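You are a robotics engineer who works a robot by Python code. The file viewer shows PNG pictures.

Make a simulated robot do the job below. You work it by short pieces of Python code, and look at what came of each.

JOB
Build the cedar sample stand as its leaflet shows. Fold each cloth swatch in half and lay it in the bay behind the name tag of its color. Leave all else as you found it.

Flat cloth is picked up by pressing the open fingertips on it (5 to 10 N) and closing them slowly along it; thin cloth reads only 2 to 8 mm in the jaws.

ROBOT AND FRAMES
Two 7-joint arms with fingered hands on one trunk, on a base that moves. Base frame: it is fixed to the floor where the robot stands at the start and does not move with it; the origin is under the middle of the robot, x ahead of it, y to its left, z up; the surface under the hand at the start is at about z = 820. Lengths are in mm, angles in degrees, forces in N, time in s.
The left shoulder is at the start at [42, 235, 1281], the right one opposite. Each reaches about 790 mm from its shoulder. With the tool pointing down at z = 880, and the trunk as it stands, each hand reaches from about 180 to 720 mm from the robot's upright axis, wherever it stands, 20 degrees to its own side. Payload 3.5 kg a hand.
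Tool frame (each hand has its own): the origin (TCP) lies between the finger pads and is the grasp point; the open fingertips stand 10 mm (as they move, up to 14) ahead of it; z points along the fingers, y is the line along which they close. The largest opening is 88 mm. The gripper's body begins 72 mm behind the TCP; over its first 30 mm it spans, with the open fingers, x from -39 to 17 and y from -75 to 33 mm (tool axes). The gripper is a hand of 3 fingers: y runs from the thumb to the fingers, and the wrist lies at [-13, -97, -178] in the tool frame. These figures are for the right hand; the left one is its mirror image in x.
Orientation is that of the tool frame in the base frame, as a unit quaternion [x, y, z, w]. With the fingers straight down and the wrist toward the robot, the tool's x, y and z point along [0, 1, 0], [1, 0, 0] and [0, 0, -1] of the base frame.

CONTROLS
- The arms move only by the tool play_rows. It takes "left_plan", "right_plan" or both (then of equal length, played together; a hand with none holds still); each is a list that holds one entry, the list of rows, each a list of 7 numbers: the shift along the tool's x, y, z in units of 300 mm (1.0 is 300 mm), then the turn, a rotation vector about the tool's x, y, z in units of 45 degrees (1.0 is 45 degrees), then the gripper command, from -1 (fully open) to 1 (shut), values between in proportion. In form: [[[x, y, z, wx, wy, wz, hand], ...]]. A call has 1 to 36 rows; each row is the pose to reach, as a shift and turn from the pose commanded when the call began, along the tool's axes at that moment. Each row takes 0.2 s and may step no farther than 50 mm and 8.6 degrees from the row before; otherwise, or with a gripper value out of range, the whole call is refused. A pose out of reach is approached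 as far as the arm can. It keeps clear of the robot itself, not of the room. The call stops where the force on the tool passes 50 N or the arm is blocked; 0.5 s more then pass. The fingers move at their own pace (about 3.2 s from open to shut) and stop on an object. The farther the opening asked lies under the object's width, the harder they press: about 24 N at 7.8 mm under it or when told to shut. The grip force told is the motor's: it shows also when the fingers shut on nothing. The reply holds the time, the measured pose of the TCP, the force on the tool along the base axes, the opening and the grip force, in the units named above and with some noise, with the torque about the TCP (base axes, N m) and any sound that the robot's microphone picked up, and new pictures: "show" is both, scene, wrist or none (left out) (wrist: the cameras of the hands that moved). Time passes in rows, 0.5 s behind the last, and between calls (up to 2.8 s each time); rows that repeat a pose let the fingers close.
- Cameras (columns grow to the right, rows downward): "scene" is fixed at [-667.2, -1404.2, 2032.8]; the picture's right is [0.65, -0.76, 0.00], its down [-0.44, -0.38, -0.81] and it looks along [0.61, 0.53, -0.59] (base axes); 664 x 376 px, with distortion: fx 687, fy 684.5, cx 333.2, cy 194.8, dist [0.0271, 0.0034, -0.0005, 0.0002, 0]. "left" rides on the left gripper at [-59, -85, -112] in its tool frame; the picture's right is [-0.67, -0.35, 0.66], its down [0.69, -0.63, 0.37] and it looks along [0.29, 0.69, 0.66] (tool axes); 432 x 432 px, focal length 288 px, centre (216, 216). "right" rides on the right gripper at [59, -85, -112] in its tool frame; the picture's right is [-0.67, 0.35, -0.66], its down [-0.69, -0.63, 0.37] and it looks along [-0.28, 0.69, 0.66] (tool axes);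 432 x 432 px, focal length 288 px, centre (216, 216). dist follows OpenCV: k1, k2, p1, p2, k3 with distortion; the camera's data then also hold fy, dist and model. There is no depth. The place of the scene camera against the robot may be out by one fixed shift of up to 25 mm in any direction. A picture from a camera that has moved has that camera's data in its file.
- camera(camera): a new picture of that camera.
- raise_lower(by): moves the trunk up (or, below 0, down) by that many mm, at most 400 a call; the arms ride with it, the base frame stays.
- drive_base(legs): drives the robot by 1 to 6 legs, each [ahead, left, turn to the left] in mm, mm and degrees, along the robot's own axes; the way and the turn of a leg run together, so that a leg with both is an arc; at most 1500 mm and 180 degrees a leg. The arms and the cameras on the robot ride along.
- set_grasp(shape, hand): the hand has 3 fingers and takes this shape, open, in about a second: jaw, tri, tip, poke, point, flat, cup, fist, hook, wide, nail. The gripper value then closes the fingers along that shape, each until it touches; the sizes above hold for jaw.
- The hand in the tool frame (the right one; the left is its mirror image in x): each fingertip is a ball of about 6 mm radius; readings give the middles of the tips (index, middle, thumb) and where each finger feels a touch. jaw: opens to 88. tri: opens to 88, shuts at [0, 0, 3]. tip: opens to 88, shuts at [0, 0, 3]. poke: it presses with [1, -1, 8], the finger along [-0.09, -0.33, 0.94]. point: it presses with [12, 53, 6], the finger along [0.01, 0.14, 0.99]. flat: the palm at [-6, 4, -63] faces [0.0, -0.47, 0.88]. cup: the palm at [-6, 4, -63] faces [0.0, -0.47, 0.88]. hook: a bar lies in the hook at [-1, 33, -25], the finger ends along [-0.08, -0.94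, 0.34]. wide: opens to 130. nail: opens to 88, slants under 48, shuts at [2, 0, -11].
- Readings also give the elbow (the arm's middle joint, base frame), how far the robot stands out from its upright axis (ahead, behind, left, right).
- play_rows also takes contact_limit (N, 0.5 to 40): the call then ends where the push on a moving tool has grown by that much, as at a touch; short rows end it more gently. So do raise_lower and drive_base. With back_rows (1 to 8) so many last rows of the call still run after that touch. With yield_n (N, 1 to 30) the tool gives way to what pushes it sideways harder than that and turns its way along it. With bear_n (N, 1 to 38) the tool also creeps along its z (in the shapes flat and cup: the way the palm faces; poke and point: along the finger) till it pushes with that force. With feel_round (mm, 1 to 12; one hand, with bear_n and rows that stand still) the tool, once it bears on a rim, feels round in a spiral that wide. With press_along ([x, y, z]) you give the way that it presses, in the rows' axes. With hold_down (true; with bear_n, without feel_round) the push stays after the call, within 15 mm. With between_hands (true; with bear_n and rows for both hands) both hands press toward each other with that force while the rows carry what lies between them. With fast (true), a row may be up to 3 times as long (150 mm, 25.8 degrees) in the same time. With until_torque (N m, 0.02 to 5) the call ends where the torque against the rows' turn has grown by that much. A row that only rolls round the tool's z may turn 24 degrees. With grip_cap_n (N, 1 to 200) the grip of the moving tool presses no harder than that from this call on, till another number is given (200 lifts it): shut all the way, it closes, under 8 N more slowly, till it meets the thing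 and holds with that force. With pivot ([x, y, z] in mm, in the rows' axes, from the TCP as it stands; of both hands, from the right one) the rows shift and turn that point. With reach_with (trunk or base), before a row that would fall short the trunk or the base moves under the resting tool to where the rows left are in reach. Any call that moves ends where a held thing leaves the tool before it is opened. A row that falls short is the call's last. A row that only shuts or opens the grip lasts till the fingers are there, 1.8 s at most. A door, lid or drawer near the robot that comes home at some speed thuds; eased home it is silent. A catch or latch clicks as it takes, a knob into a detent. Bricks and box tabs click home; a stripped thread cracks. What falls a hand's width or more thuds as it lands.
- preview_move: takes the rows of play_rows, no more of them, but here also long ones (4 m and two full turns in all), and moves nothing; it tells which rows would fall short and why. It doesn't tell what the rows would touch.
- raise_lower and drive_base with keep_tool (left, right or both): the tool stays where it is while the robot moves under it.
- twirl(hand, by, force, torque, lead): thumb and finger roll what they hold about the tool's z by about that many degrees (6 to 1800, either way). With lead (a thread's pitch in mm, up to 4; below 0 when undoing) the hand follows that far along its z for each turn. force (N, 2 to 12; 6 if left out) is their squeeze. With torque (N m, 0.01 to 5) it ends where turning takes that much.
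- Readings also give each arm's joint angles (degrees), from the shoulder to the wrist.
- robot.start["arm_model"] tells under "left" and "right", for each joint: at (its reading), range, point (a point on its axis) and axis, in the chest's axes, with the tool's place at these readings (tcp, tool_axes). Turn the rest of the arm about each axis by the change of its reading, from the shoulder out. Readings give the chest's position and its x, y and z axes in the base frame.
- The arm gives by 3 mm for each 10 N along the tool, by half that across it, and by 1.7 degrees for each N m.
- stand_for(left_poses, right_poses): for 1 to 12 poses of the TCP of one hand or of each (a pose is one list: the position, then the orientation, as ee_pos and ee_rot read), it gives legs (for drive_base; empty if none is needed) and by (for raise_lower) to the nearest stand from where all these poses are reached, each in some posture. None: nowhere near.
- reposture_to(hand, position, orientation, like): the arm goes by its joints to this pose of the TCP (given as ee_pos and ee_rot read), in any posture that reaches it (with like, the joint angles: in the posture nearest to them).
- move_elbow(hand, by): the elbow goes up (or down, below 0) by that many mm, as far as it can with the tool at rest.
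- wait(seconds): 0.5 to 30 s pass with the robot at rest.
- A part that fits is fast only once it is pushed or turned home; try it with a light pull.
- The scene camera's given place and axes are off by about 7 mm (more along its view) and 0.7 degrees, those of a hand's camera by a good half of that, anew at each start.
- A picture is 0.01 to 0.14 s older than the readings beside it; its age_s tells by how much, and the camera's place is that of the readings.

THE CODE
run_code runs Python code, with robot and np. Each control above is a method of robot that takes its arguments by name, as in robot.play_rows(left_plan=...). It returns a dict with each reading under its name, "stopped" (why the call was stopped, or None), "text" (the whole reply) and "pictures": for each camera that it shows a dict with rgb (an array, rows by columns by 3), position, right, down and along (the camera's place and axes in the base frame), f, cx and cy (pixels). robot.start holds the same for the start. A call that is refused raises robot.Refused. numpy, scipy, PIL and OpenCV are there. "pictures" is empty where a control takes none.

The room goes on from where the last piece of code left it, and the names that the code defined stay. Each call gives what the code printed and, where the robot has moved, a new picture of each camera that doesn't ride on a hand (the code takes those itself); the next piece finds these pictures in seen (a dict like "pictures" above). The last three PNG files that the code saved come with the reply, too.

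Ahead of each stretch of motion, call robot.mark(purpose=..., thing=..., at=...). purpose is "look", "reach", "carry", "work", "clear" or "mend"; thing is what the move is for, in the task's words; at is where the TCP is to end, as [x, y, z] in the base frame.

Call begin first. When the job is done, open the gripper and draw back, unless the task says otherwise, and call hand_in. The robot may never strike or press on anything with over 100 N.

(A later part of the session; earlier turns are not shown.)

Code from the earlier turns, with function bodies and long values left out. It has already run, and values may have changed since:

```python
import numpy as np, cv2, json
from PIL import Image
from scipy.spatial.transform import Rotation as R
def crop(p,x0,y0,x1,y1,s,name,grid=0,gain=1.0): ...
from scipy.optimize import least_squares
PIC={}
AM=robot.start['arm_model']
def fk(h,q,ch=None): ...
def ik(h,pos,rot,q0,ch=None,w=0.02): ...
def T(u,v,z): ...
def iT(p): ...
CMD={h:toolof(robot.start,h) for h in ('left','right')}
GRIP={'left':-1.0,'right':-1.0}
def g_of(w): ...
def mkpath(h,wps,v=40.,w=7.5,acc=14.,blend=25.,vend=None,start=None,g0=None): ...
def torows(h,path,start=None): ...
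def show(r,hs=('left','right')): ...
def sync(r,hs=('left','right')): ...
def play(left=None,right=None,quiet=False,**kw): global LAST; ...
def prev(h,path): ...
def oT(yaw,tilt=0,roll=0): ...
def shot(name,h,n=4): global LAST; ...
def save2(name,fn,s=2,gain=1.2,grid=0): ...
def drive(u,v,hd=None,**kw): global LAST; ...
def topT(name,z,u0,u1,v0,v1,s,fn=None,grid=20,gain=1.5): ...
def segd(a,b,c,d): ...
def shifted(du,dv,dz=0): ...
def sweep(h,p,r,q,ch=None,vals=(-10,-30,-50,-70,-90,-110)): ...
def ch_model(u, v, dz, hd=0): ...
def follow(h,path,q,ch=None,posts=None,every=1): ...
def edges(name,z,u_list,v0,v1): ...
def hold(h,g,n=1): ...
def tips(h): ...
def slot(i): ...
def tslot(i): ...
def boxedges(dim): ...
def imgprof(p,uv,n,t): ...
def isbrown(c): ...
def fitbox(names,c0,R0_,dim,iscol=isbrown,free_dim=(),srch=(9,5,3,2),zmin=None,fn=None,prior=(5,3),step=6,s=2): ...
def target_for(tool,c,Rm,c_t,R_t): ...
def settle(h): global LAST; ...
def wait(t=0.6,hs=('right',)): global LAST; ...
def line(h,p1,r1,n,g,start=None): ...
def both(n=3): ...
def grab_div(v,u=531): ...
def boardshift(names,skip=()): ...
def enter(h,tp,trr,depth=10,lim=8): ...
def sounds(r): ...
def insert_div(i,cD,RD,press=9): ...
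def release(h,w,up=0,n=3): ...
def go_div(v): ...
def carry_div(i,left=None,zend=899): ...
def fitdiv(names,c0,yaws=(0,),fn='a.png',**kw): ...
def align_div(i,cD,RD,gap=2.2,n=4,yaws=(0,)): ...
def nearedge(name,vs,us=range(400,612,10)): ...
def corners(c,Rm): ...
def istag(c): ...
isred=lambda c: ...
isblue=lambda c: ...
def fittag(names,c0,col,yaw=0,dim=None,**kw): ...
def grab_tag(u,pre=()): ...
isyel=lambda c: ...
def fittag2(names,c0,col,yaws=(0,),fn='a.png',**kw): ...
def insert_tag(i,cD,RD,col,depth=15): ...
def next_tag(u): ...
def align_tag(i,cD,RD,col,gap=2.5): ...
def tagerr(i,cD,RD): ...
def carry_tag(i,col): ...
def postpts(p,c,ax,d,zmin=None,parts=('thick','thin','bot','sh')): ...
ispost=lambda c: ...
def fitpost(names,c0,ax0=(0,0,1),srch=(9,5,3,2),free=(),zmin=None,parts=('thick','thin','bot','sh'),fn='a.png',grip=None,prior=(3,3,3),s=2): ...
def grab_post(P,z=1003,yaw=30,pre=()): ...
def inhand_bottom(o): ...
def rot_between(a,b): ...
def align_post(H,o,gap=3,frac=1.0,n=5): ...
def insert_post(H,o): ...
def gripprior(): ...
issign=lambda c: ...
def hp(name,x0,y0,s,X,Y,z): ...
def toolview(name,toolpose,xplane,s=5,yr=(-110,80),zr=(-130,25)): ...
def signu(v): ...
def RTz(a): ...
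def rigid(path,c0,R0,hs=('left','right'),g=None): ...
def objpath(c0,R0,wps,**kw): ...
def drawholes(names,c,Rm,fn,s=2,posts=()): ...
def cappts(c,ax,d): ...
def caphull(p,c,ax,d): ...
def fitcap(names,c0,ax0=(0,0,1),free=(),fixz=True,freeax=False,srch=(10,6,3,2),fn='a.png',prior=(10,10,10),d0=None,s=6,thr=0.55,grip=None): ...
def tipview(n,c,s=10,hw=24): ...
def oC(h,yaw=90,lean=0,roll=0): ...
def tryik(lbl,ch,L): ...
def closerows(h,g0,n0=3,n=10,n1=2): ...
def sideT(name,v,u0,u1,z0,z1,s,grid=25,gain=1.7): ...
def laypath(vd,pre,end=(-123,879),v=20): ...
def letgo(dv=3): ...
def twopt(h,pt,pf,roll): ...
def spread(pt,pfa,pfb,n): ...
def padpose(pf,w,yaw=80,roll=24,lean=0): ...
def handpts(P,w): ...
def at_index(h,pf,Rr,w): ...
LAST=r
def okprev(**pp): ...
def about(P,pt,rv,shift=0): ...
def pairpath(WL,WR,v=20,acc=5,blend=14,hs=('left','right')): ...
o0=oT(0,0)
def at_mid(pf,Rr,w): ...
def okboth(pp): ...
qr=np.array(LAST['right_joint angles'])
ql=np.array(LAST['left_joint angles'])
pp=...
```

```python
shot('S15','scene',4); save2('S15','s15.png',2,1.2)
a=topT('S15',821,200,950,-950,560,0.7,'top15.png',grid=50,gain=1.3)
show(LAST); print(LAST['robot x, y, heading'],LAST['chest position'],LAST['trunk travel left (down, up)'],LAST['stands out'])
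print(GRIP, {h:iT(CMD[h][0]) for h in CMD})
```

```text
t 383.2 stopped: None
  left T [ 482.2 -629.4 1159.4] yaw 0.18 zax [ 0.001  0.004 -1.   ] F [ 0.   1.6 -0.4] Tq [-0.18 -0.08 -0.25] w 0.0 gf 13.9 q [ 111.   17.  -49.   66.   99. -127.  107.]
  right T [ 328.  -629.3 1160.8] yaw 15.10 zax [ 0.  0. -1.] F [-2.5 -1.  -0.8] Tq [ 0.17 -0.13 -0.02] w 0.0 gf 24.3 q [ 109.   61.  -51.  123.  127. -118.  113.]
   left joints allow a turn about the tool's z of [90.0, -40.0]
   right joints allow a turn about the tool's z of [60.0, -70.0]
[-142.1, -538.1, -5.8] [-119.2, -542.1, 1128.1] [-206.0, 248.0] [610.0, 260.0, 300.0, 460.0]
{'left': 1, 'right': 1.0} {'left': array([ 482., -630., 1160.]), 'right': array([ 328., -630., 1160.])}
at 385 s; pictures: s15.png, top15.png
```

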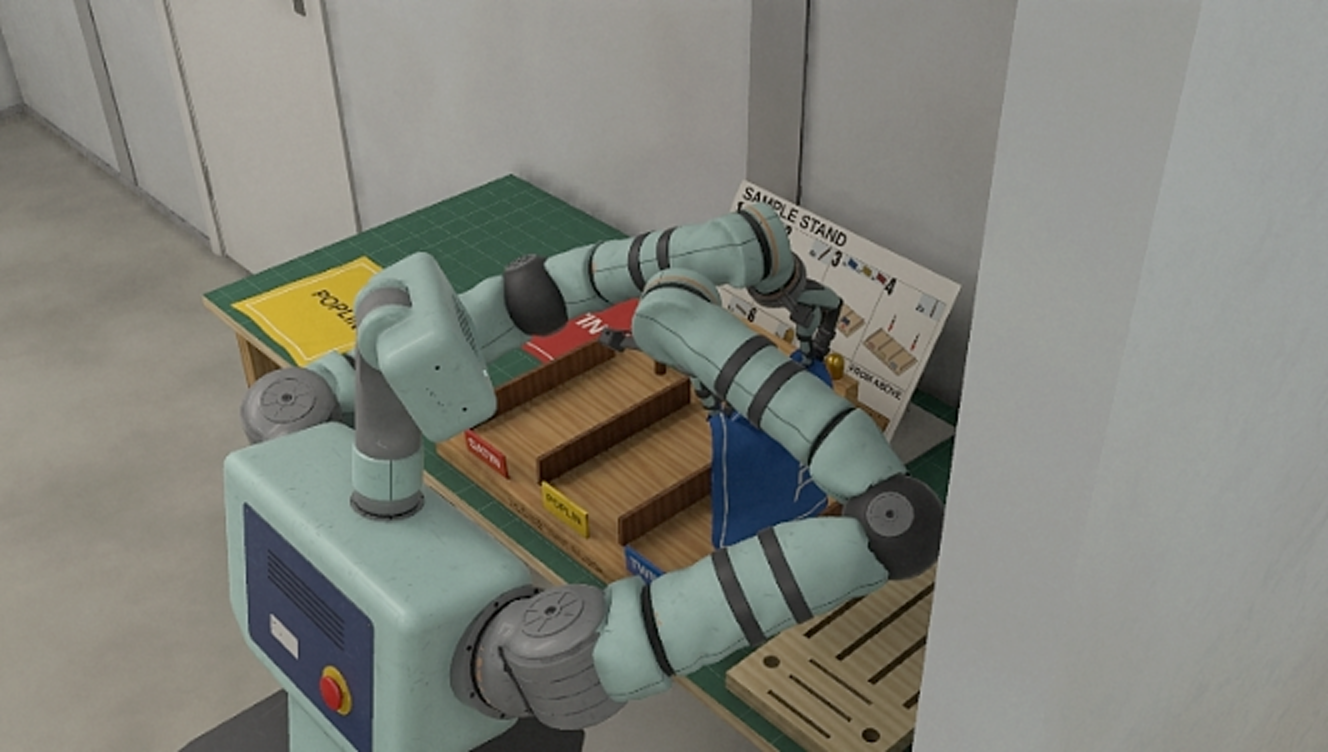

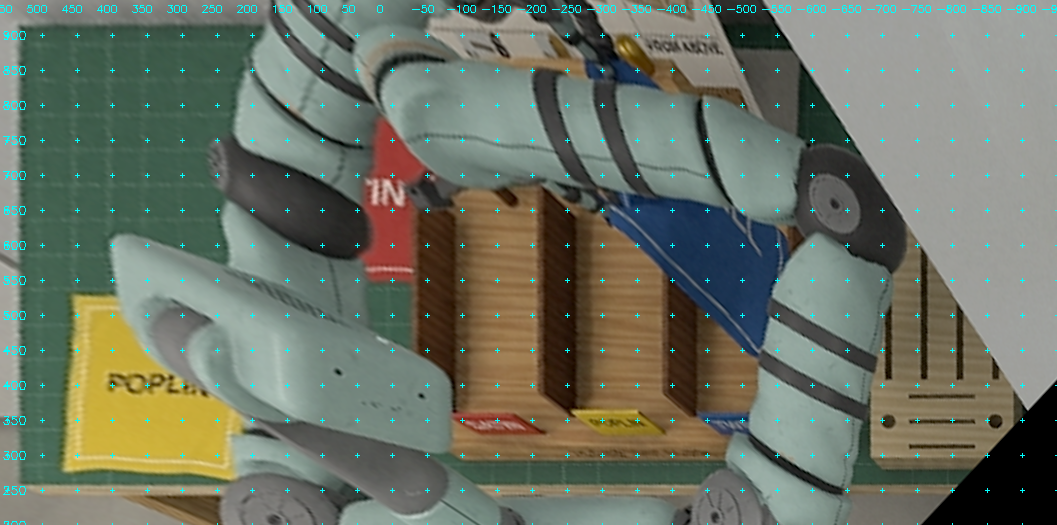

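```python
K=both(3); print(K)
save2(K[0],'a.png',2,1.3); save2(K[1],'b.png',2,1.3)
```

```text
['R122', 'L122']
at 385 s; pictures: a.png, b.png
```

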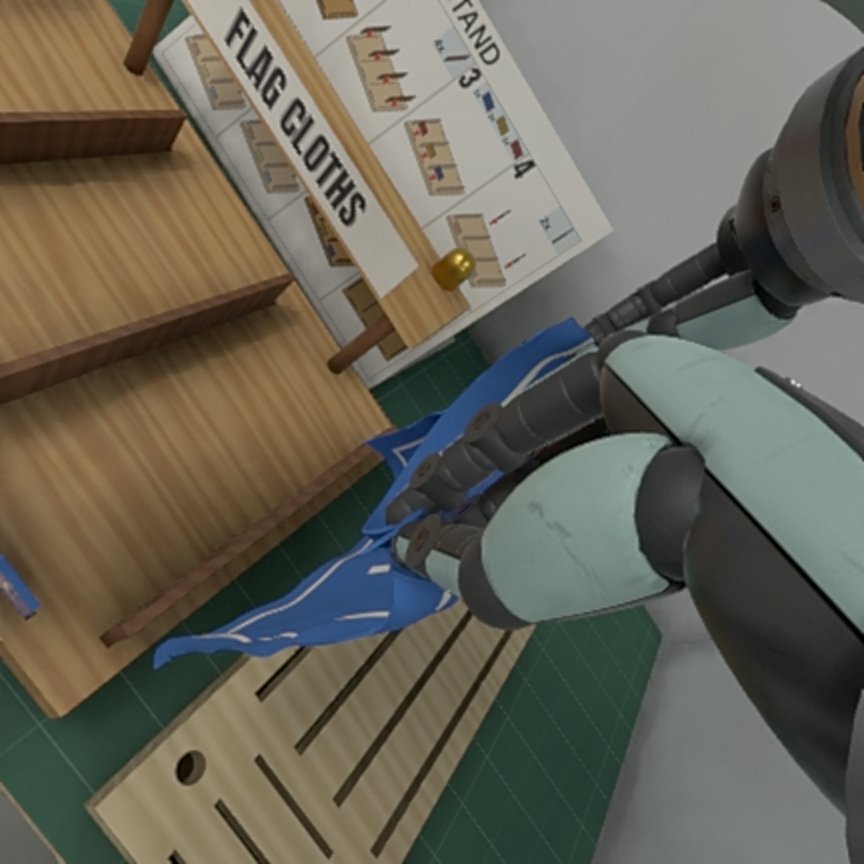

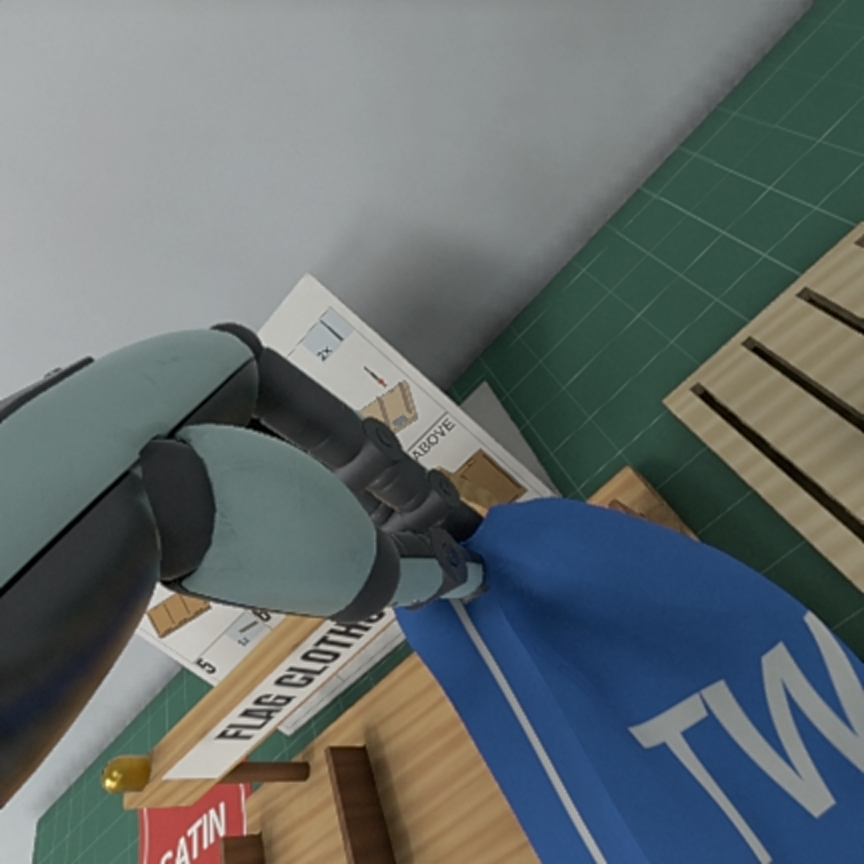

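```python
robot.mark(purpose='mend',thing='blue swatch',at=[float(x) for x in T(297,-160,1160)])
r=drive(-117,-80)
K=both(2); print(K)
save2(K[0],'a.png',2,1.3); save2(K[1],'b.png',2,1.3)
```

```text
t 388.4 stopped: None
  left T [ 449.7 -146.7 1159.5] yaw 0.75 zax [ 0.001  0.001 -1.   ] F [-1.   1.1 -1.1] Tq [ 0.05 -0.2  -0.17] w 0.0 gf 14.0 q [ 111.   17.  -49.   66.   99. -127.  108.]
  right T [ 295.7 -147.7 1160.3] yaw 15.68 zax [ 0.  0. -1.] F [-0.5 -1.7  0.2] Tq [0.11 0.13 0.21] w 0.0 gf 23.7 q [ 109.   61.  -51.  123.  127. -118.  113.]
robot T [-119.4  -75.3    0. ] -5.1 chest [ -96.2  -74.3 1128.1] [0.982, -0.0885, -0.1666]
['R123', 'L123']
at 389 s; pictures: scene, a.png, b.png
```

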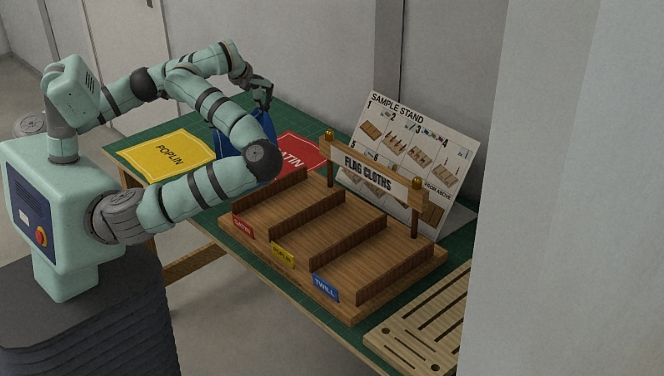

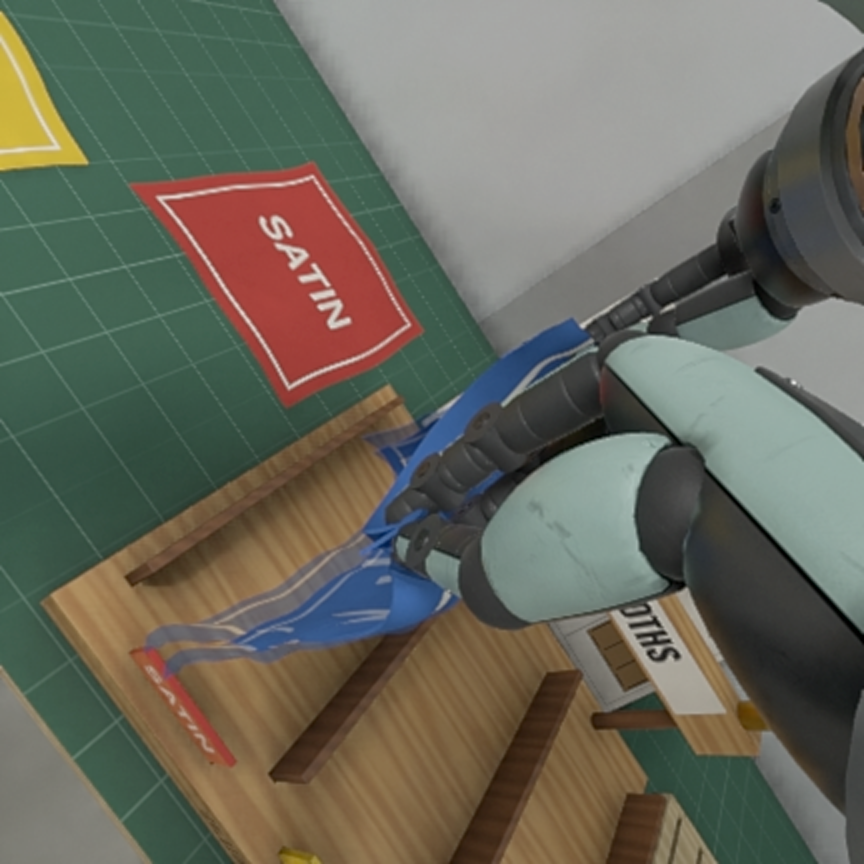

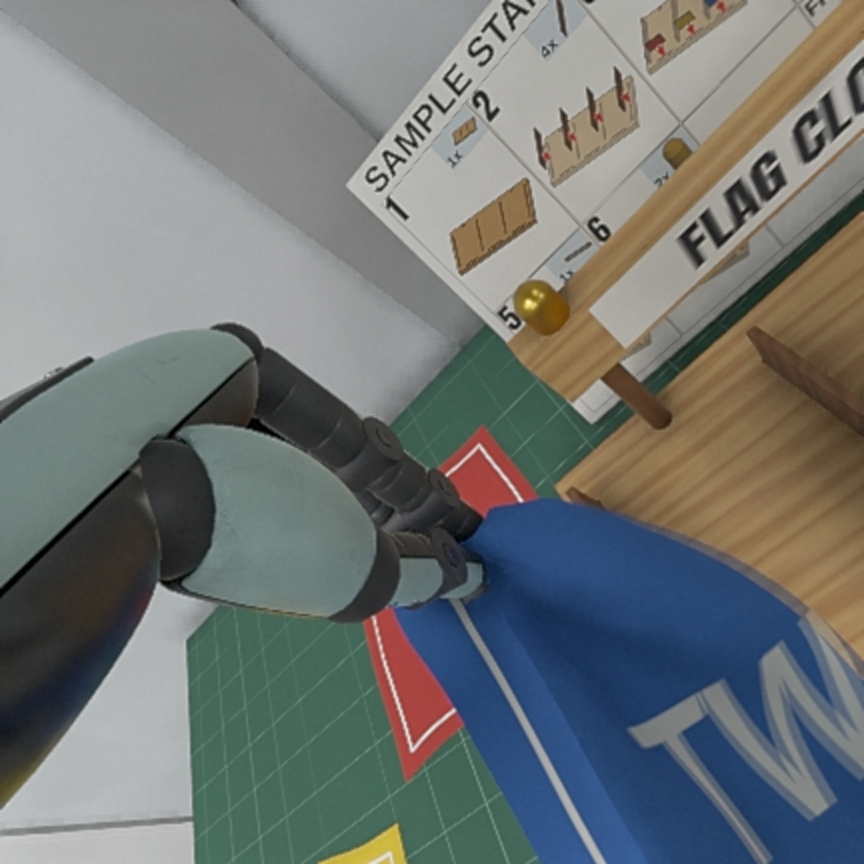

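```python
def sweep(W,uR=296,uL=450,yR=15,yL=0,v=22):
    WL=[(T(uL,a,z),oT(yL,0)) for a,z in W]; WR=[(T(uR,a,z),oT(yR,0)) for a,z in W]
    return pairpath(WL,WR,v=v,acc=5,blend=20)
W=[(-140,1112),(-20,1020),(95,905),(185,842)]
pp=sweep(W); print(len(pp['left'])); print(okboth(pp))
for h in pp: prev(h,pp[h])
```

```text
25
True
left 25 every row is in reach
left fingertips at the last pose, as now bent (base frame): [[471.0, 132.0, 838.0], [471.0, 145.0, 838.0], [461.0, 139.0, 839.0]]
right 25 every row is in reach
right fingertips at the last pose, as now bent (base frame): [[320.0, 160.0, 838.0], [320.0, 143.0, 840.0], [314.0, 153.0, 842.0]]
at 392 s; pictures: scene
```

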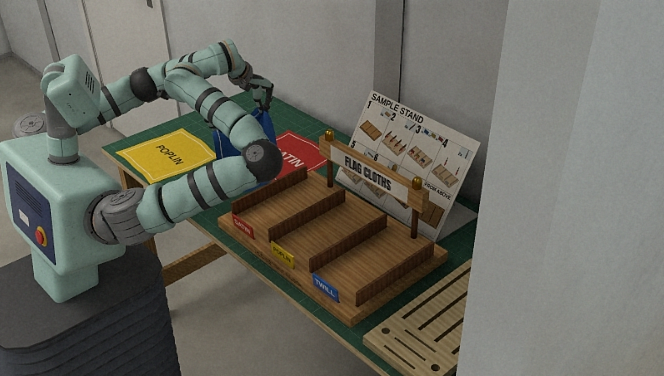

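```python
W=[(-140,1112,0),(-20,1020,6),(98,905,14),(188,842,18)]
WL=[(T(452+k/3,a-k,z),oT(0,0)) for a,z,k in W]; WR=[(T(298+k/3,a,z),oT(15,0)) for a,z,k in W]
pp=pairpath(WL,WR,v=20,acc=5,blend=20)
assert okboth(pp)
robot.mark(purpose='mend',thing='blue swatch',at=[float(x) for x in WR[-1][0]])
r=play(**pp)
K=both(3); print(K)
save2(K[0],'a.png',2,1.3); save2(K[1],'b.png',2,1.3)
shot('S16','scene',4); topT('S16',821,200,850,-200,520,1.3,'top.png',grid=50,gain=1.3);
```

```text
right hand would fall short: row 26, 27 (row 26: the arm would meet the robot's body; short by 9.0 mm and 0.0 degrees; no clear posture reaches the last pose from here; it does with the base 71.0 mm ahead and 71.0 to the left; it does with the tool turned by [9.0, 12.0, 0.0] degrees about the base axes; with reach_with the robot looks for a place from which the rows are in reach)
left fingertips at the last pose, as now bent (base frame): [[477.0, 117.0, 838.0], [477.0, 130.0, 838.0], [468.0, 124.0, 839.0]]
right fingertips at the last pose, as now bent (base frame): [[328.0, 162.0, 838.0], [328.0, 145.0, 840.0], [322.0, 155.0, 842.0]]
Traceback (most recent call last):
  File "code188", line 4, in <module>
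    assert okboth(pp)
           ~~~~~~^^^^
AssertionError
at 392 s; pictures: scene
```

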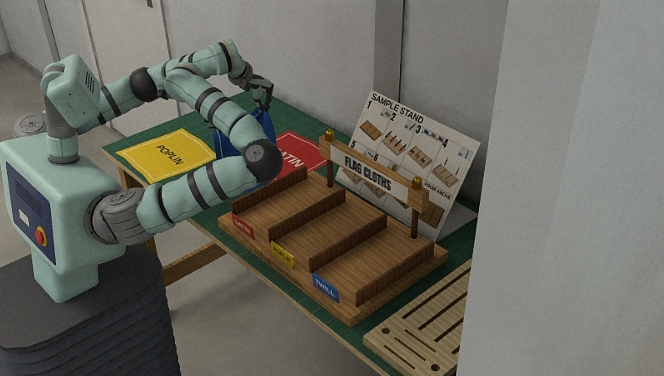

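```python
def lean(rot,a,b=0): return R.from_rotvec(T(0,-np.radians(b),0))*R.from_rotvec(T(np.radians(a),0,0))*rot
for ln,yw in [(6,15),(10,15),(10,20),(14,15)]:
    WL=[(T(452+k/3,a-k,z),oT(0,0)) for a,z,k in W]; WR=[(T(298+k/3,a,z),lean(oT(15+(yw-15)*k/18,0),ln*k/18)) for a,z,k in W]
    pp=pairpath(WL,WR,v=20,acc=5,blend=20)
    print(ln,yw,okboth(pp), iT(WR[-1][1].apply([0,0,1])))
```

```text
6 15 True [ 0.   0.1 -1. ]
10 15 True [-0.   0.2 -1. ]
10 20 True [ 0.   0.2 -1. ]
14 15 True [ 0.   0.2 -1. ]
at 392 s; pictures: scene
```

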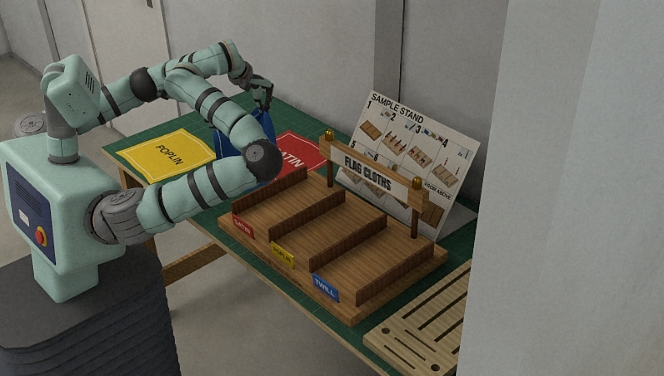

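```python
ln,yw=8,15
WL=[(T(452+k/3,a-k,z),oT(0,0)) for a,z,k in W]; WR=[(T(298+k/3,a,z),lean(oT(15+(yw-15)*k/18,0),ln*k/18)) for a,z,k in W]
pp=pairpath(WL,WR,v=20,acc=5,blend=20)
assert okboth(pp)
robot.mark(purpose='mend',thing='blue swatch',at=[float(x) for x in WR[-1][0]])
r=play(**pp)
K=both(3); print(K)
save2(K[0],'a.png',2,1.3); save2(K[1],'b.png',2,1.3)
shot('S16','scene',4); topT('S16',821,200,850,-200,520,1.3,'top.png',grid=50,gain=1.3);
```

```text
t 398.5 stopped: None
  left T [458.9 169.7 842. ] yaw 0.27 zax [ 0.001  0.001 -1.   ] F [-0.7  2.1  0.5] Tq [-0.13  0.03 -0.35] w 0.0 gf 13.9 q [ 52.  56. -45. 101.  63. -82.  75.]
  right T [304.9 187.8 841.9] yaw 14.83 zax [ 0.001  0.135 -0.991] F [-0.6 -0.9  1.3] Tq [-0.03 -0.12 -0.01] w 0.0 gf 24.2 q [ 96.  -6. -86.  71.  66. -83. 121.]
   left joints allow a turn about the tool's z of [130.0, -60.0]
   right joints allow a turn about the tool's z of [10.0, -50.0]
['R124', 'L124']
at 398 s; pictures: scene, a.png, b.png, top.png
```

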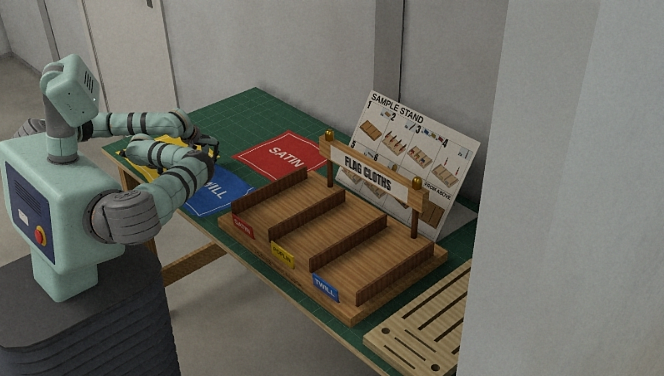

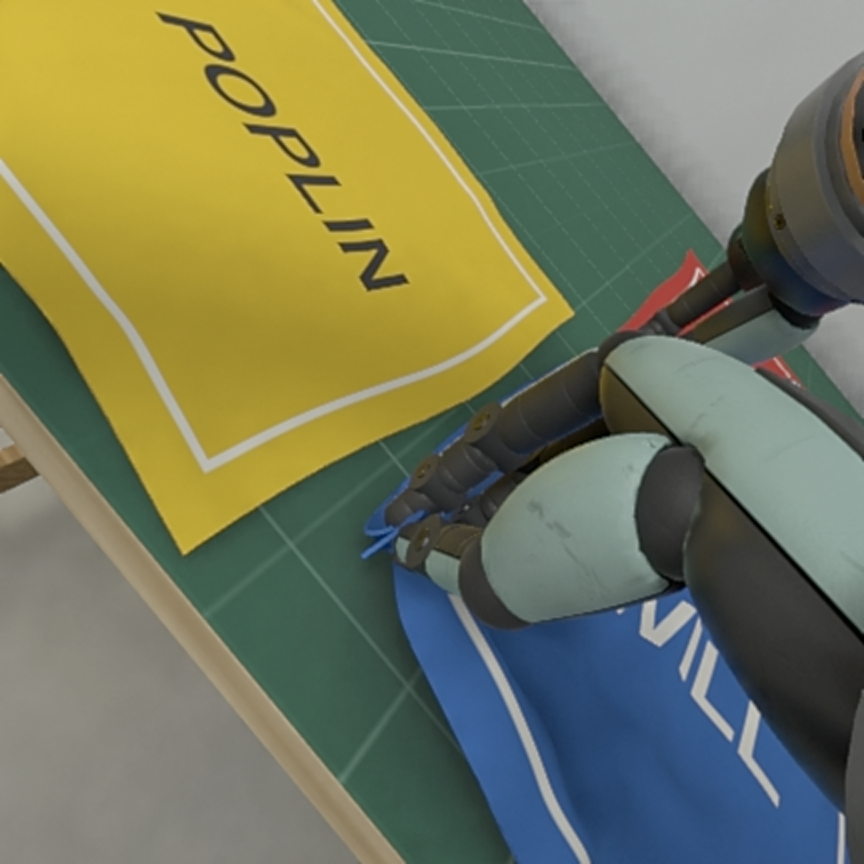

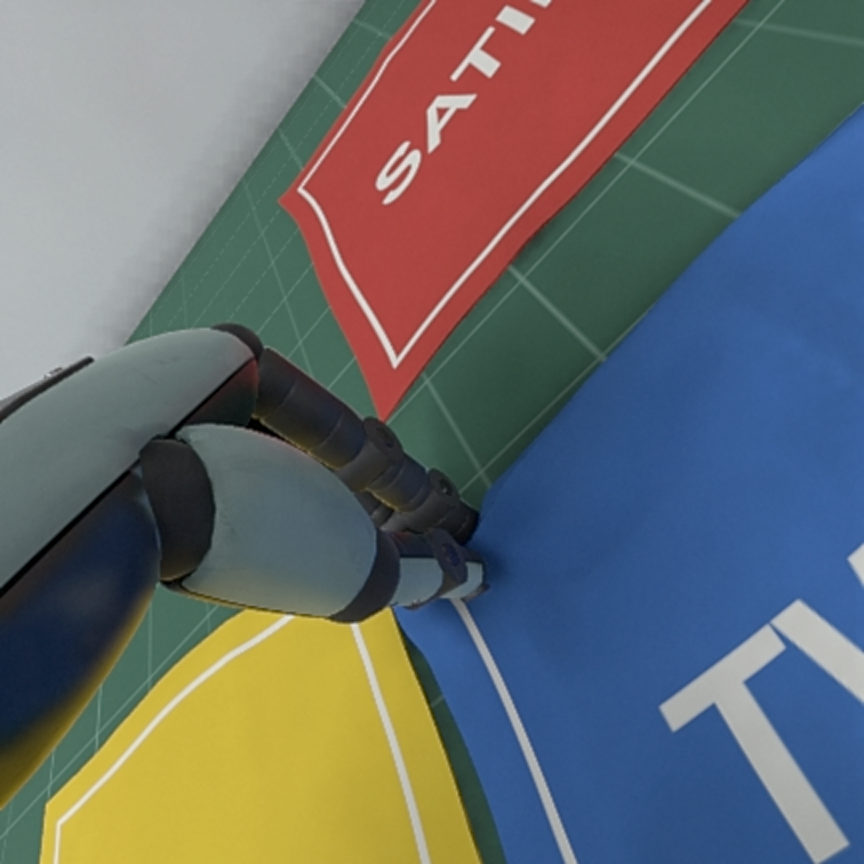

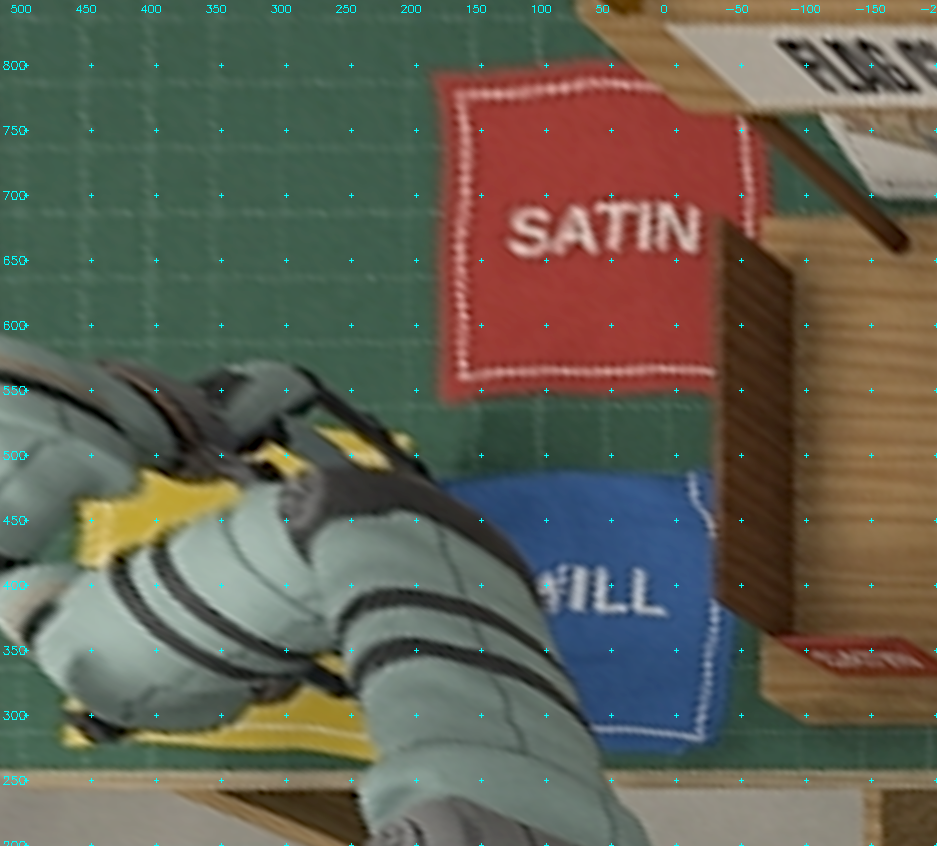

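```python
a=topT('R124',823,240,560,-90,240,2.4,None,grid=20,gain=1.6); b=topT('L124',823,240,560,-90,240,2.4,None,grid=20,gain=1.6); c=topT('S16',823,240,560,-90,240,2.4,None,grid=20,gain=1.6)
Image.fromarray(a).save('a.png'); Image.fromarray(b).save('b.png'); Image.fromarray(c).save('c.png')
for h in('left','right'): print([ (j['range']) for j in robot.start['arm_model'][h]['joints']] if 'joints' in robot.start['arm_model'][h] else robot.start['arm_model'][h])
```

```text
{'at': [88.39, 20.47, -64.75, 82.18, 84.58, -107.87, 110.62], 'range': [[-66.0, 170.0], [-23.0, 147.0], [-147.0, 147.0], [2.0, 144.0], [-164.0, 164.0], [-164.0, 164.0], [-172.0, 172.0]], 'point': [[37.4, 174.9, 0.9], [57.3, 236.6, 19.3], [147.4, 242.3, 18.6], [359.6, 227.1, 21.0], [406.1, 144.0, 32.8], [444.7, -44.6, 59.7], [479.6, -44.7, 17.2]], 'axis': [[0.0005, -0.9558, -0.2941], [0.0262, -0.2939, 0.9555], [-0.998, -0.0629, 0.008], [0.001, -0.141, -0.99], [-0.1987, 0.9702, -0.1384], [-0.9442, 0.3041, -0.1268], [-0.6332, 0.0014, 0.774]], 'slides': [False, False, False, False, False, False, False], 'tcp': [548.7, -57.6, -114.1], 'tool_axes': [[-0.0007, 1.0, -0.0023], [0.9992, 0.0008, 0.0399], [0.0399, -0.0023, -0.9992]]}
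{'at': [9.94, 134.31, -27.63, 131.44, 87.71, -23.19, 57.24], 'range': [[-66.0, 170.0], [-23.0, 147.0], [-147.0, 147.0], [2.0, 144.0], [-164.0, 164.0], [-164.0, 164.0], [-172.0, 172.0]], 'point': [[37.4, -171.1, 1.4], [40.8, -238.4, 1.8], [33.6, -303.1, 64.4], [44.0, -462.2, 205.3], [129.9, -458.6, 162.8], [277.8, -406.8, 47.8], [312.7, -406.9, 5.3]], 'axis': [[-0.0007, -0.9549, 0.297], [-0.9846, -0.0512, -0.1669], [-0.0801, -0.7166, 0.6929], [0.3192, 0.6401, 0.6989], [0.7609, 0.2664, -0.5916], [0.8804, -0.4682, 0.0761], [0.6339, -0.0019, -0.7734]], 'slides': [False, False, False, False, False, False, False], 'tcp': [381.9, -394.6, -126.0], 'tool_axes': [[-0.0002, 1.0, -0.0026], [0.9992, 0.0004, 0.0409], [0.0409, -0.0026, -0.9992]]}
at 398 s; pictures: a.png, b.png, c.png
```

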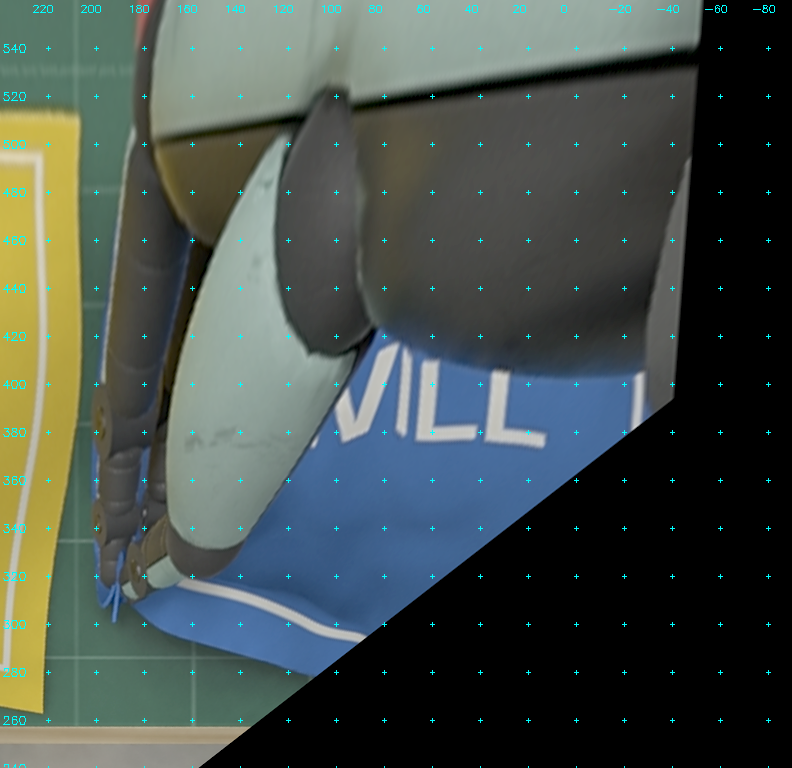

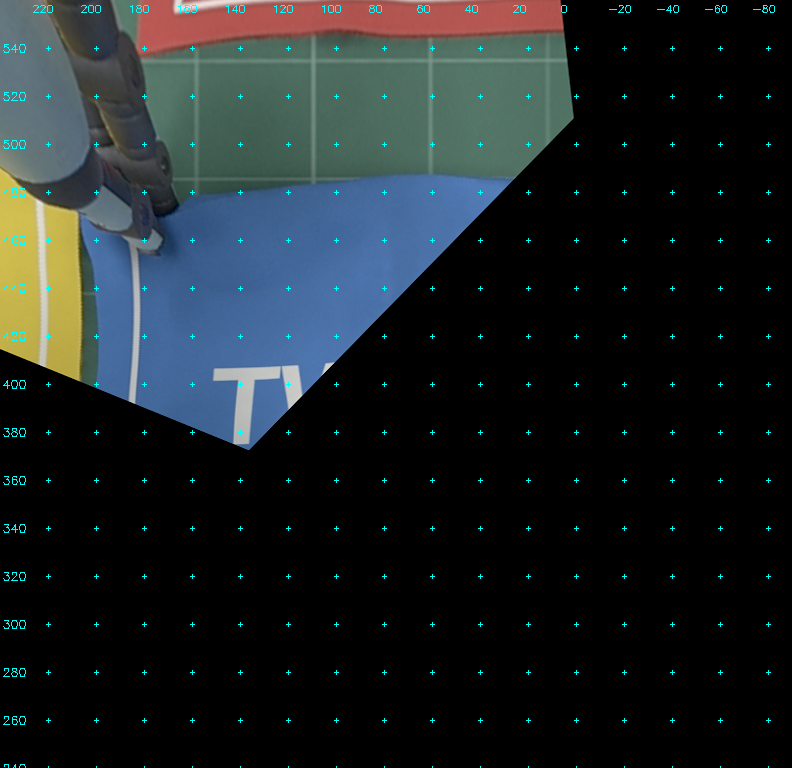

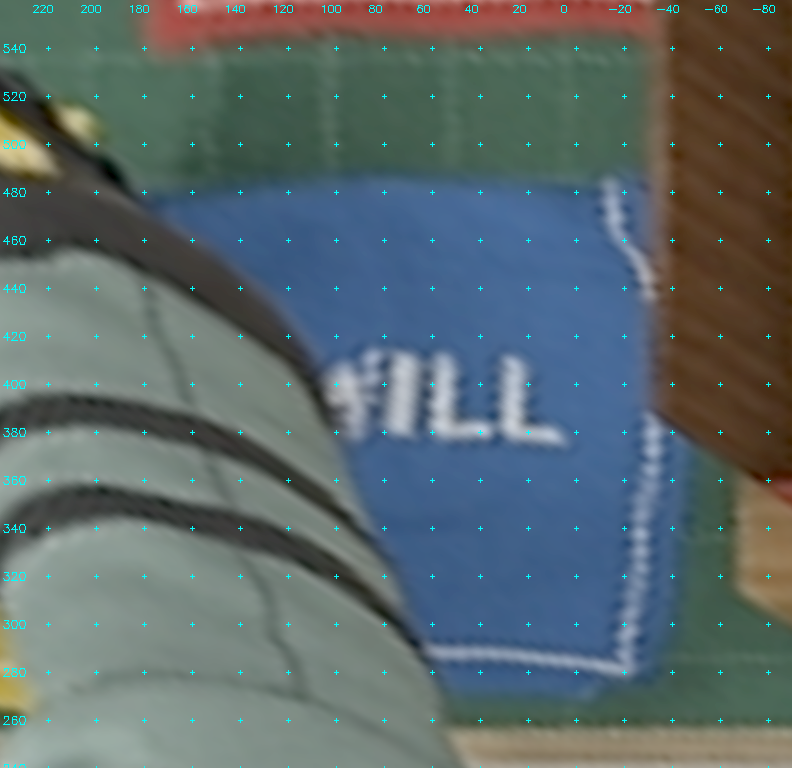

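```python
rng=np.random.default_rng(1)
def sols(h,p,rot,ch,n=14):
    rg=np.array(AM[h]['range']); out=[]
    for i in range(n):
        q0=rng.uniform(rg[:,0]+10,rg[:,1]-10); q,e=ik(h,p,rot,q0,ch,w=0.001)
        if e<1.5:
            pts=fk(h,q,ch)[2]; out.append((np.round(q),np.round(iT(pts[3])),round(float(np.min(np.minimum(q-rg[:,0],rg[:,1]-q))))))
    return out
qR=np.array(LAST['right_joint angles']); qL=np.array(LAST['left_joint angles'])
for bv in (-400,-350):
  ch=ch_model(34,bv,-130)
  for yw in (-90,-70):
    print('base v',bv,'yaw',yw)
    for s in sols('right',T(360,-582,879),oT(yw),ch,10): print('   R',s)
  print('   L',ik('left',T(558,-582,879),oC('left'),qL,ch))
ch=ch_model(-20,75,-130)
print('right at 180')
for s in sols('right',T(395,-20,832),oT(180),ch,12): print('   R',s)
print('right at 150')
for s in sols('right',T(395,-20,832),oT(150),ch,12): print('   R',s)
```

```text
base v -400 yaw -90
   R (array([ 142.,   19., -143.,  131.,  -83.,   57.,   -9.]), array([ 344., -555., 1336.]), 4)
   R (array([ 127.,   35., -128.,  132., -105.,   85.,  -11.]), array([ 383., -650., 1289.]), 12)
base v -400 yaw -70
   R (array([  88.,   49.,  -91.,  140.,  137., -151., -117.]), array([ 387., -764., 1130.]), 4)
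   R (array([ 115.,   43., -116.,  139.,  115., -107., -140.]), array([ 394., -702., 1240.]), 5)
   L (array([ 80.1,  -4.3, -37.6,  44.6,  90.6, -83. , -17.9]), np.float64(0.05332377235721998))
base v -350 yaw -90
   R (array([  92.,   59.,  -96.,  138., -148.,  135.,  -41.]), array([ 365., -752., 1162.]), 6)
   R (array([ 102.,   57., -107.,  137., -137.,  121.,  -31.]), array([ 371., -734., 1198.]), 7)
base v -350 yaw -70
   L (array([ 95.5, -17.2, -30.3,  11.8,  90.9, -72.6, -35.1]), np.float64(3.0867131544766635))
right at 180
   R (array([  68.,   32.,  -59.,   83., -134.,  139.,   12.]), array([ 324., -241., 1017.]), 25)
   R (array([ 86.,  38., -87.,  84., -96., 109.,  24.]), array([ 349., -239., 1102.]), 55)
   R (array([  75.,   36.,  -70.,   84.,  151., -125.,  -72.]), array([ 336., -245., 1051.]), 13)
   R (array([ 87.,  38., -88.,  84., -96., 109.,  24.]), array([ 350., -239., 1103.]), 55)
right at 150
   R (array([ 118.,   31., -140.,   89.,  -19.,   63.,   25.]), array([ 350., -172., 1236.]), 7)
   R (array([  66.,   41.,  -60.,   90., -110.,  110.,   52.]), array([ 310., -285., 1025.]), 54)
   R (array([  51.,   26.,  -32.,   89.,  145., -149.,  -29.]), array([ 275., -241.,  940.]), 15)
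   R (array([ 119.,   30., -142.,   89., -162.,  -63., -122.]), array([ 349., -165., 1239.]), 2)
   R (array([  98.,   45., -108.,   90.,  -60.,   74.,   49.]), array([ 346., -256., 1164.]), 39)
   R (array([ 106.,   41., -120.,   90.,  -46.,   68.,   43.]), array([ 350., -232., 1194.]), 27)
at 398 s; pictures: none, as the robot has not moved
```

```python
pR,rR=CMD['right']; pL,rL=CMD['left']
def relR(yend,pend,mid=90):
    a=[(pR+T(-4,0,-4),rR,1),(pR+T(-9,0,-7),rR,g_of(12)),(pR+T(-12,0,-7),rR,g_of(26)),(pR+T(-12,0,-5),rR,g_of(32)),(pR+T(-12,0,2),rR,g_of(32)),(pR+T(-12,-2,16),rR,g_of(36))]
    b=mkpath('right',[(pR+T(-12,-30,70),lean(oT(22),5),g_of(40)),(pend*.5+(pR+T(0,0,170))*.5,oT(mid),g_of(40)),(pend,oT(yend),g_of(40))],v=34,w=8.2,start=a[-1][:2],g0=a[-1][2],acc=20)
    return a+b
for ye,mid in ((120,65),(150,80),(180,95)):
    p=relR(ye,T(300,-170,1010),mid); print(ye,len(p))
    if len(p)<=36: prev('right',p)
q=follow('right',relR(180,T(300,-170,1010),95),qR,None,None,3)
```

```text
120 21
right 21 every row is in reach
right fingertips at the last pose, as now bent (base frame): [[273.0, -197.0, 1006.0], [290.0, -192.0, 1008.0], [281.0, -200.0, 1010.0]]
150 25
right 25 right hand would fall short: row 25 (row 25: joint 5 at its end (1 is at the shoulder); short by 11.0 mm and 5.0 degrees; another posture of the arm reaches the last pose; with reach_with the robot looks for a place from which the rows are in reach)
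right fingertips at the last pose, as now bent (base frame): [[273.0, -201.0, 1006.0], [284.0, -189.0, 1008.0], [281.0, -200.0, 1010.0]]
180 28
right 28 right hand would fall short: row 25, 26, 27, 28 (row 25: joint 5 at its end (1 is at the shoulder); short by 16.0 mm and 8.0 degrees; another posture of the arm reaches the last pose; with reach_with the robot looks for a place from which the rows are in reach)
right fingertips at the last pose, as now bent (base frame): [[275.0, -206.0, 1006.0], [278.0, -189.0, 1008.0], [281.0, -200.0, 1010.0]]
    [300. 188. 838.] [ 95.  -6. -86.  71.  65. -83. 122.] 0.0 elbow [ 221. -153. 1077.] clear 546
    [292. 188. 837.] [ 95.  -7. -86.  73.  65. -84. 123.] 0.0 elbow [ 221. -152. 1076.] clear 546
    [292. 177. 876.] [ 98.  -2. -83.  79.  70. -88. 122.] 0.0 elbow [ 233. -166. 1100.] clear 541
    [294. 128. 932.] [ 99.  13. -78.  96.  74. -82. 100.] 0.0 elbow [ 261. -236. 1130.] clear 499
    [297.  78. 965.] [ 96.  26. -72. 103.  85. -70.  62.] 0.0 elbow [ 269. -307. 1135.] clear 433
    [301.  29. 998.] [ 92.  34. -63. 102. 108. -72.  22.] 0.0 elbow [ 265. -352. 1130.] clear 390
    [ 302.  -22. 1011.] [ 88.  37. -56.  98. 131. -87.  -7.] 0.0 elbow [ 260. -374. 1118.] clear 367
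    [ 301.  -74. 1011.] [  86.   39.  -54.   92.  151. -106.  -27.] 0.0 elbow [ 257. -385. 1116.] clear 356
    [ 300. -126. 1010.] [  86.   42.  -56.   94.  162. -121.  -41.] 18.5 elbow [ 252. -402. 1122.] clear 343
    [ 300. -170. 1010.] [  97.   52.  -73.  102.  162. -116.  -68.] 45.1 elbow [ 239. -429. 1181.] clear 343
at 398 s; pictures: scene
```

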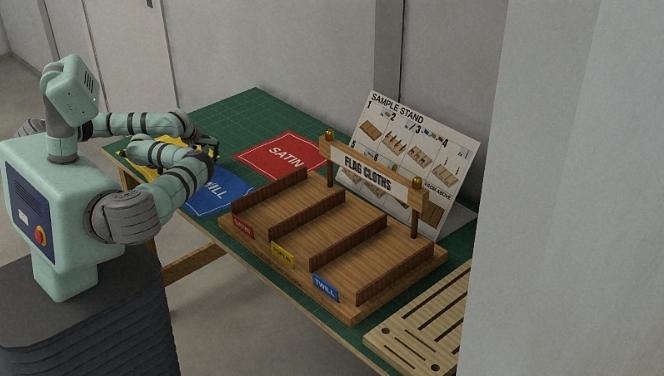

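```python
def margin(h,q):
    rg=np.array(AM[h]['range']); return float(np.min(np.minimum(q-rg[:,0],rg[:,1]-q)))
def ikbest(h,p,rot,q0,ch):
    rg=np.array(AM[h]['range']); M=rot.as_matrix(); mid=rg.mean(1); hw=(rg[:,1]-rg[:,0])/2
    def f(q):
        pp_,Rm,_=fk(h,q,ch); m=np.minimum(q-rg[:,0],rg[:,1]-q)
        return np.r_[pp_-p,200*R.from_matrix(Rm@M.T).as_rotvec(),0.03*np.maximum(0,45-m)]
    s=least_squares(f,np.clip(q0,rg[:,0]+2.1,rg[:,1]-2.1),bounds=(rg[:,0]+2,rg[:,1]-2)); return s.x,np.linalg.norm(s.fun[:6])
q180=np.array([75,36,-70,84,151,-125,-72.])
for bu in (-60,-20,34):
  for bv in (-75,-20,30,75):
    ch=ch_model(bu,bv,-130)
    q,e=ikbest('right',T(395,-20,832),oT(180),q180,ch); q2,e2=ikbest('right',T(395,-20,920),oT(180),q,ch); ql,el=ikbest('left',T(391,172,832),oT(0),qL,ch)
    print(bu,bv,'R',np.round(q),round(e,1),round(margin('right',q)),round(margin('right',q2)),np.round(iT(fk('right',q,ch)[2][3])),'L',np.round(ql),round(el,1),round(margin('left',ql)))
```

```text
-60 -75 R [  85.    1.  -62.   38.  148. -136.  -75.] 0.0 16 2 [ 292. -210. 1052.] L [  16.   22.   -3.  127.   52. -116.   57.] 0.0 17
-60 -20 R [  82.   15.  -70.   55.  152. -131.  -75.] 0.0 12 2 [ 308. -224. 1053.] L [  20.   22.  -14.  127.   49. -119.   69.] 0.0 17
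-60 30 R [  81.   24.  -73.   65.  154. -128.  -77.] 0.0 10 2 [ 311. -225. 1060.] L [  26.   22.  -25.  125.   48. -122.   81.] 0.0 19
-60 75 R [  81.   32.  -75.   71.  154. -126.  -81.] 0.0 10 2 [ 308. -220. 1069.] L [  42.   33.  -45.  123.   57. -121.  105.] 0.0 21
-20 -75 R [  82.    8.  -67.   58.  148. -128.  -69.] 0.0 16 2 [ 340. -249. 1042.] L [  10.   22.   -3.  135.   53. -118.   59.] 0.0 9
-20 -20 R [  79.   20.  -70.   70.  150. -125.  -69.] 0.0 14 2 [ 347. -253. 1044.] L [  15.   23.  -16.  135.   49. -122.   72.] 0.0 9
-20 30 R [  78.   29.  -72.   78.  151. -123.  -72.] 0.0 13 2 [ 346. -251. 1052.] L [  32.   39.  -40.  133.   56. -122.  103.] 0.0 11
-20 75 R [  78.   36.  -74.   84.  151. -122.  -75.] 0.0 13 2 [ 339. -245. 1062.] L [  52.   43.  -61.  131.   62. -121.  123.] 0.0 13
34 -75 R [  77.   13.  -68.   75.  145. -122.  -61.] 0.0 19 6 [ 392. -276. 1026.] L [   2.   14.   -0.  142.   52. -121.   53.] 11.2 2
34 -20 R [  75.   23.  -69.   86.  146. -121.  -61.] 0.0 18 5 [ 394. -277. 1027.] L [   0.  -21.   -2.  142.   23. -117.   24.] 8.8 2
34 30 R [  74.   32.  -70.   93.  147. -119.  -64.] 0.0 17 4 [ 390. -275. 1037.] L [  10.   16.  -28.  142.   41. -131.   80.] 0.0 2
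34 75 R [  75.   41.  -74.   98.  147. -115.  -70.] 0.0 17 3 [ 383. -269. 1057.] L [  49.   42.  -65.  140.   65. -133.  136.] 0.0 4
at 398 s; pictures: none, as the robot has not moved
```

```python
g40=g_of(40)
aR=[(pR+T(-4,0,-4),rR,1),(pR+T(-9,0,-7),rR,g_of(12)),(pR+T(-12,0,-7.5),rR,g_of(20)),(pR+T(-14,0,-7.5),rR,g_of(28)),(pR+T(-15,0,-7),rR,g_of(32)),(pR+T(-15,0,-4),rR,g_of(32)),(pR+T(-15,0,4),rR,g_of(34)),(pR+T(-15,-2,18),rR,g_of(36))]
aL=[(pL+T(0,0,-3),rL,1),(pL+T(0,0,-5),rL,1),(pL+T(0,0,-6),rL,g_of(12)),(pL+T(0,0,-6),rL,g_of(20)),(pL+T(0,0,-5),rL,g_of(26)),(pL+T(0,0,-2),rL,g_of(30)),(pL+T(0,0,6),rL,g_of(32)),(pL+T(0,0,20),rL,g_of(36))]
bR=mkpath('right',[(pR+T(-12,-30,70),lean(oT(24),5),g40),(T(315,40,945),oT(75),g40),(T(336,-80,955),oT(130),g40)],v=34,w=8.2,start=aR[-1][:2],g0=aR[-1][2],acc=20)
for vv in np.arange(8,30,0.5):
    bL=mkpath('left',[(pL+T(-4,-3,75),oT(0),g40),(T(420,158,950),oT(0),g40),(T(321,120,955),oT(0),g40)],v=vv,start=aL[-1][:2],g0=aL[-1][2],acc=12)
    if len(bL)<=len(bR): break
pp={'left':aL+bL,'right':aR+bR}; print(len(pp['left']),len(pp['right']))
for a,b in zip(pp['left'][6::2],pp['right'][6::2]): print(np.round(iT(a[0])),np.round(iT(b[0])))
assert okboth(pp)
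robot.mark(purpose='mend',thing='blue swatch',at=[float(x) for x in pp['right'][-1][0]])
r=play(**pp,grip_cap_n=200)
robot.mark(purpose='reach',thing='blue swatch',at=[float(x) for x in T(400,-35,955)])
r=drive(-57,-33)
K=both(3); print(K)
shot('S17','scene',4)
a=topT(K[0],823,240,560,-90,240,2.4,None,grid=20,gain=1.6); b=topT(K[1],823,240,560,-90,240,2.4,None,grid=20,gain=1.6); c=topT('S17',823,240,560,-90,240,2.4,None,grid=20,gain=1.6)
Image.fromarray(a).save('a.png'); Image.fromarray(b).save('b.png'); Image.fromarray(c).save('c.png')
```

```text
24 24
[458. 170. 848.] [289. 188. 846.]
[457. 169. 873.] [290. 177. 877.]
[455. 168. 899.] [295. 144. 916.]
[445. 165. 922.] [302. 107. 926.]
[428. 160. 940.] [309.  70. 936.]
[406. 152. 950.] [316.  34. 945.]
[381. 143. 952.] [322.  -1. 948.]
[356. 134. 953.] [328. -35. 951.]
[331. 124. 954.] [334. -70. 954.]
t 403.7 stopped: None
  left T [321.4 119.7 955.3] yaw 0.27 zax [ 0.001  0.004 -1.   ] F [ 0.1  1.3 -0.3] Tq [-0.05  0.04 -0.19] w 39.4 gf 0.0 q [  63.   69.  -46.  138.   87. -110.  112.]
  right T [336.1 -81.2 954.9] yaw 130.30 zax [ 0.004  0.002 -1.   ] F [-0.2 -0.6  0. ] Tq [ 0.06  0.25 -0.06] w 38.3 gf 0.1 q [ 87.  40. -65.  86. 148. -95. -40.]
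   left joints allow a turn about the tool's z of [140.0, -40.0]
   right joints allow a turn about the tool's z of [190.0, -30.0]
t 405.3 stopped: None
  left T [385.4 155.8 955.4] yaw -0.46 zax [ 0.001  0.001 -1.   ] F [ 0.7 -0.5 -1.7] Tq [ 0.14 -0.05 -0.13] w 39.4 gf 0.0 q [  63.   69.  -46.  138.   87. -110.  112.]
  right T [397.4 -44.5 955.4] yaw 129.32 zax [ 0.003 -0.001 -1.   ] F [ 0.5 -2.8 -0.2] Tq [ 0.26  0.21 -0.12] w 38.3 gf 0.1 q [ 88.  40. -65.  86. 148. -95. -39.]
robot T [-55.4 -34.4   0. ] -5.8 chest [ -34.6  -31.  1128.8] [0.9807, -0.1027, -0.1663]
['R125', 'L125']
at 405 s; pictures: scene, a.png, b.png, c.png
```

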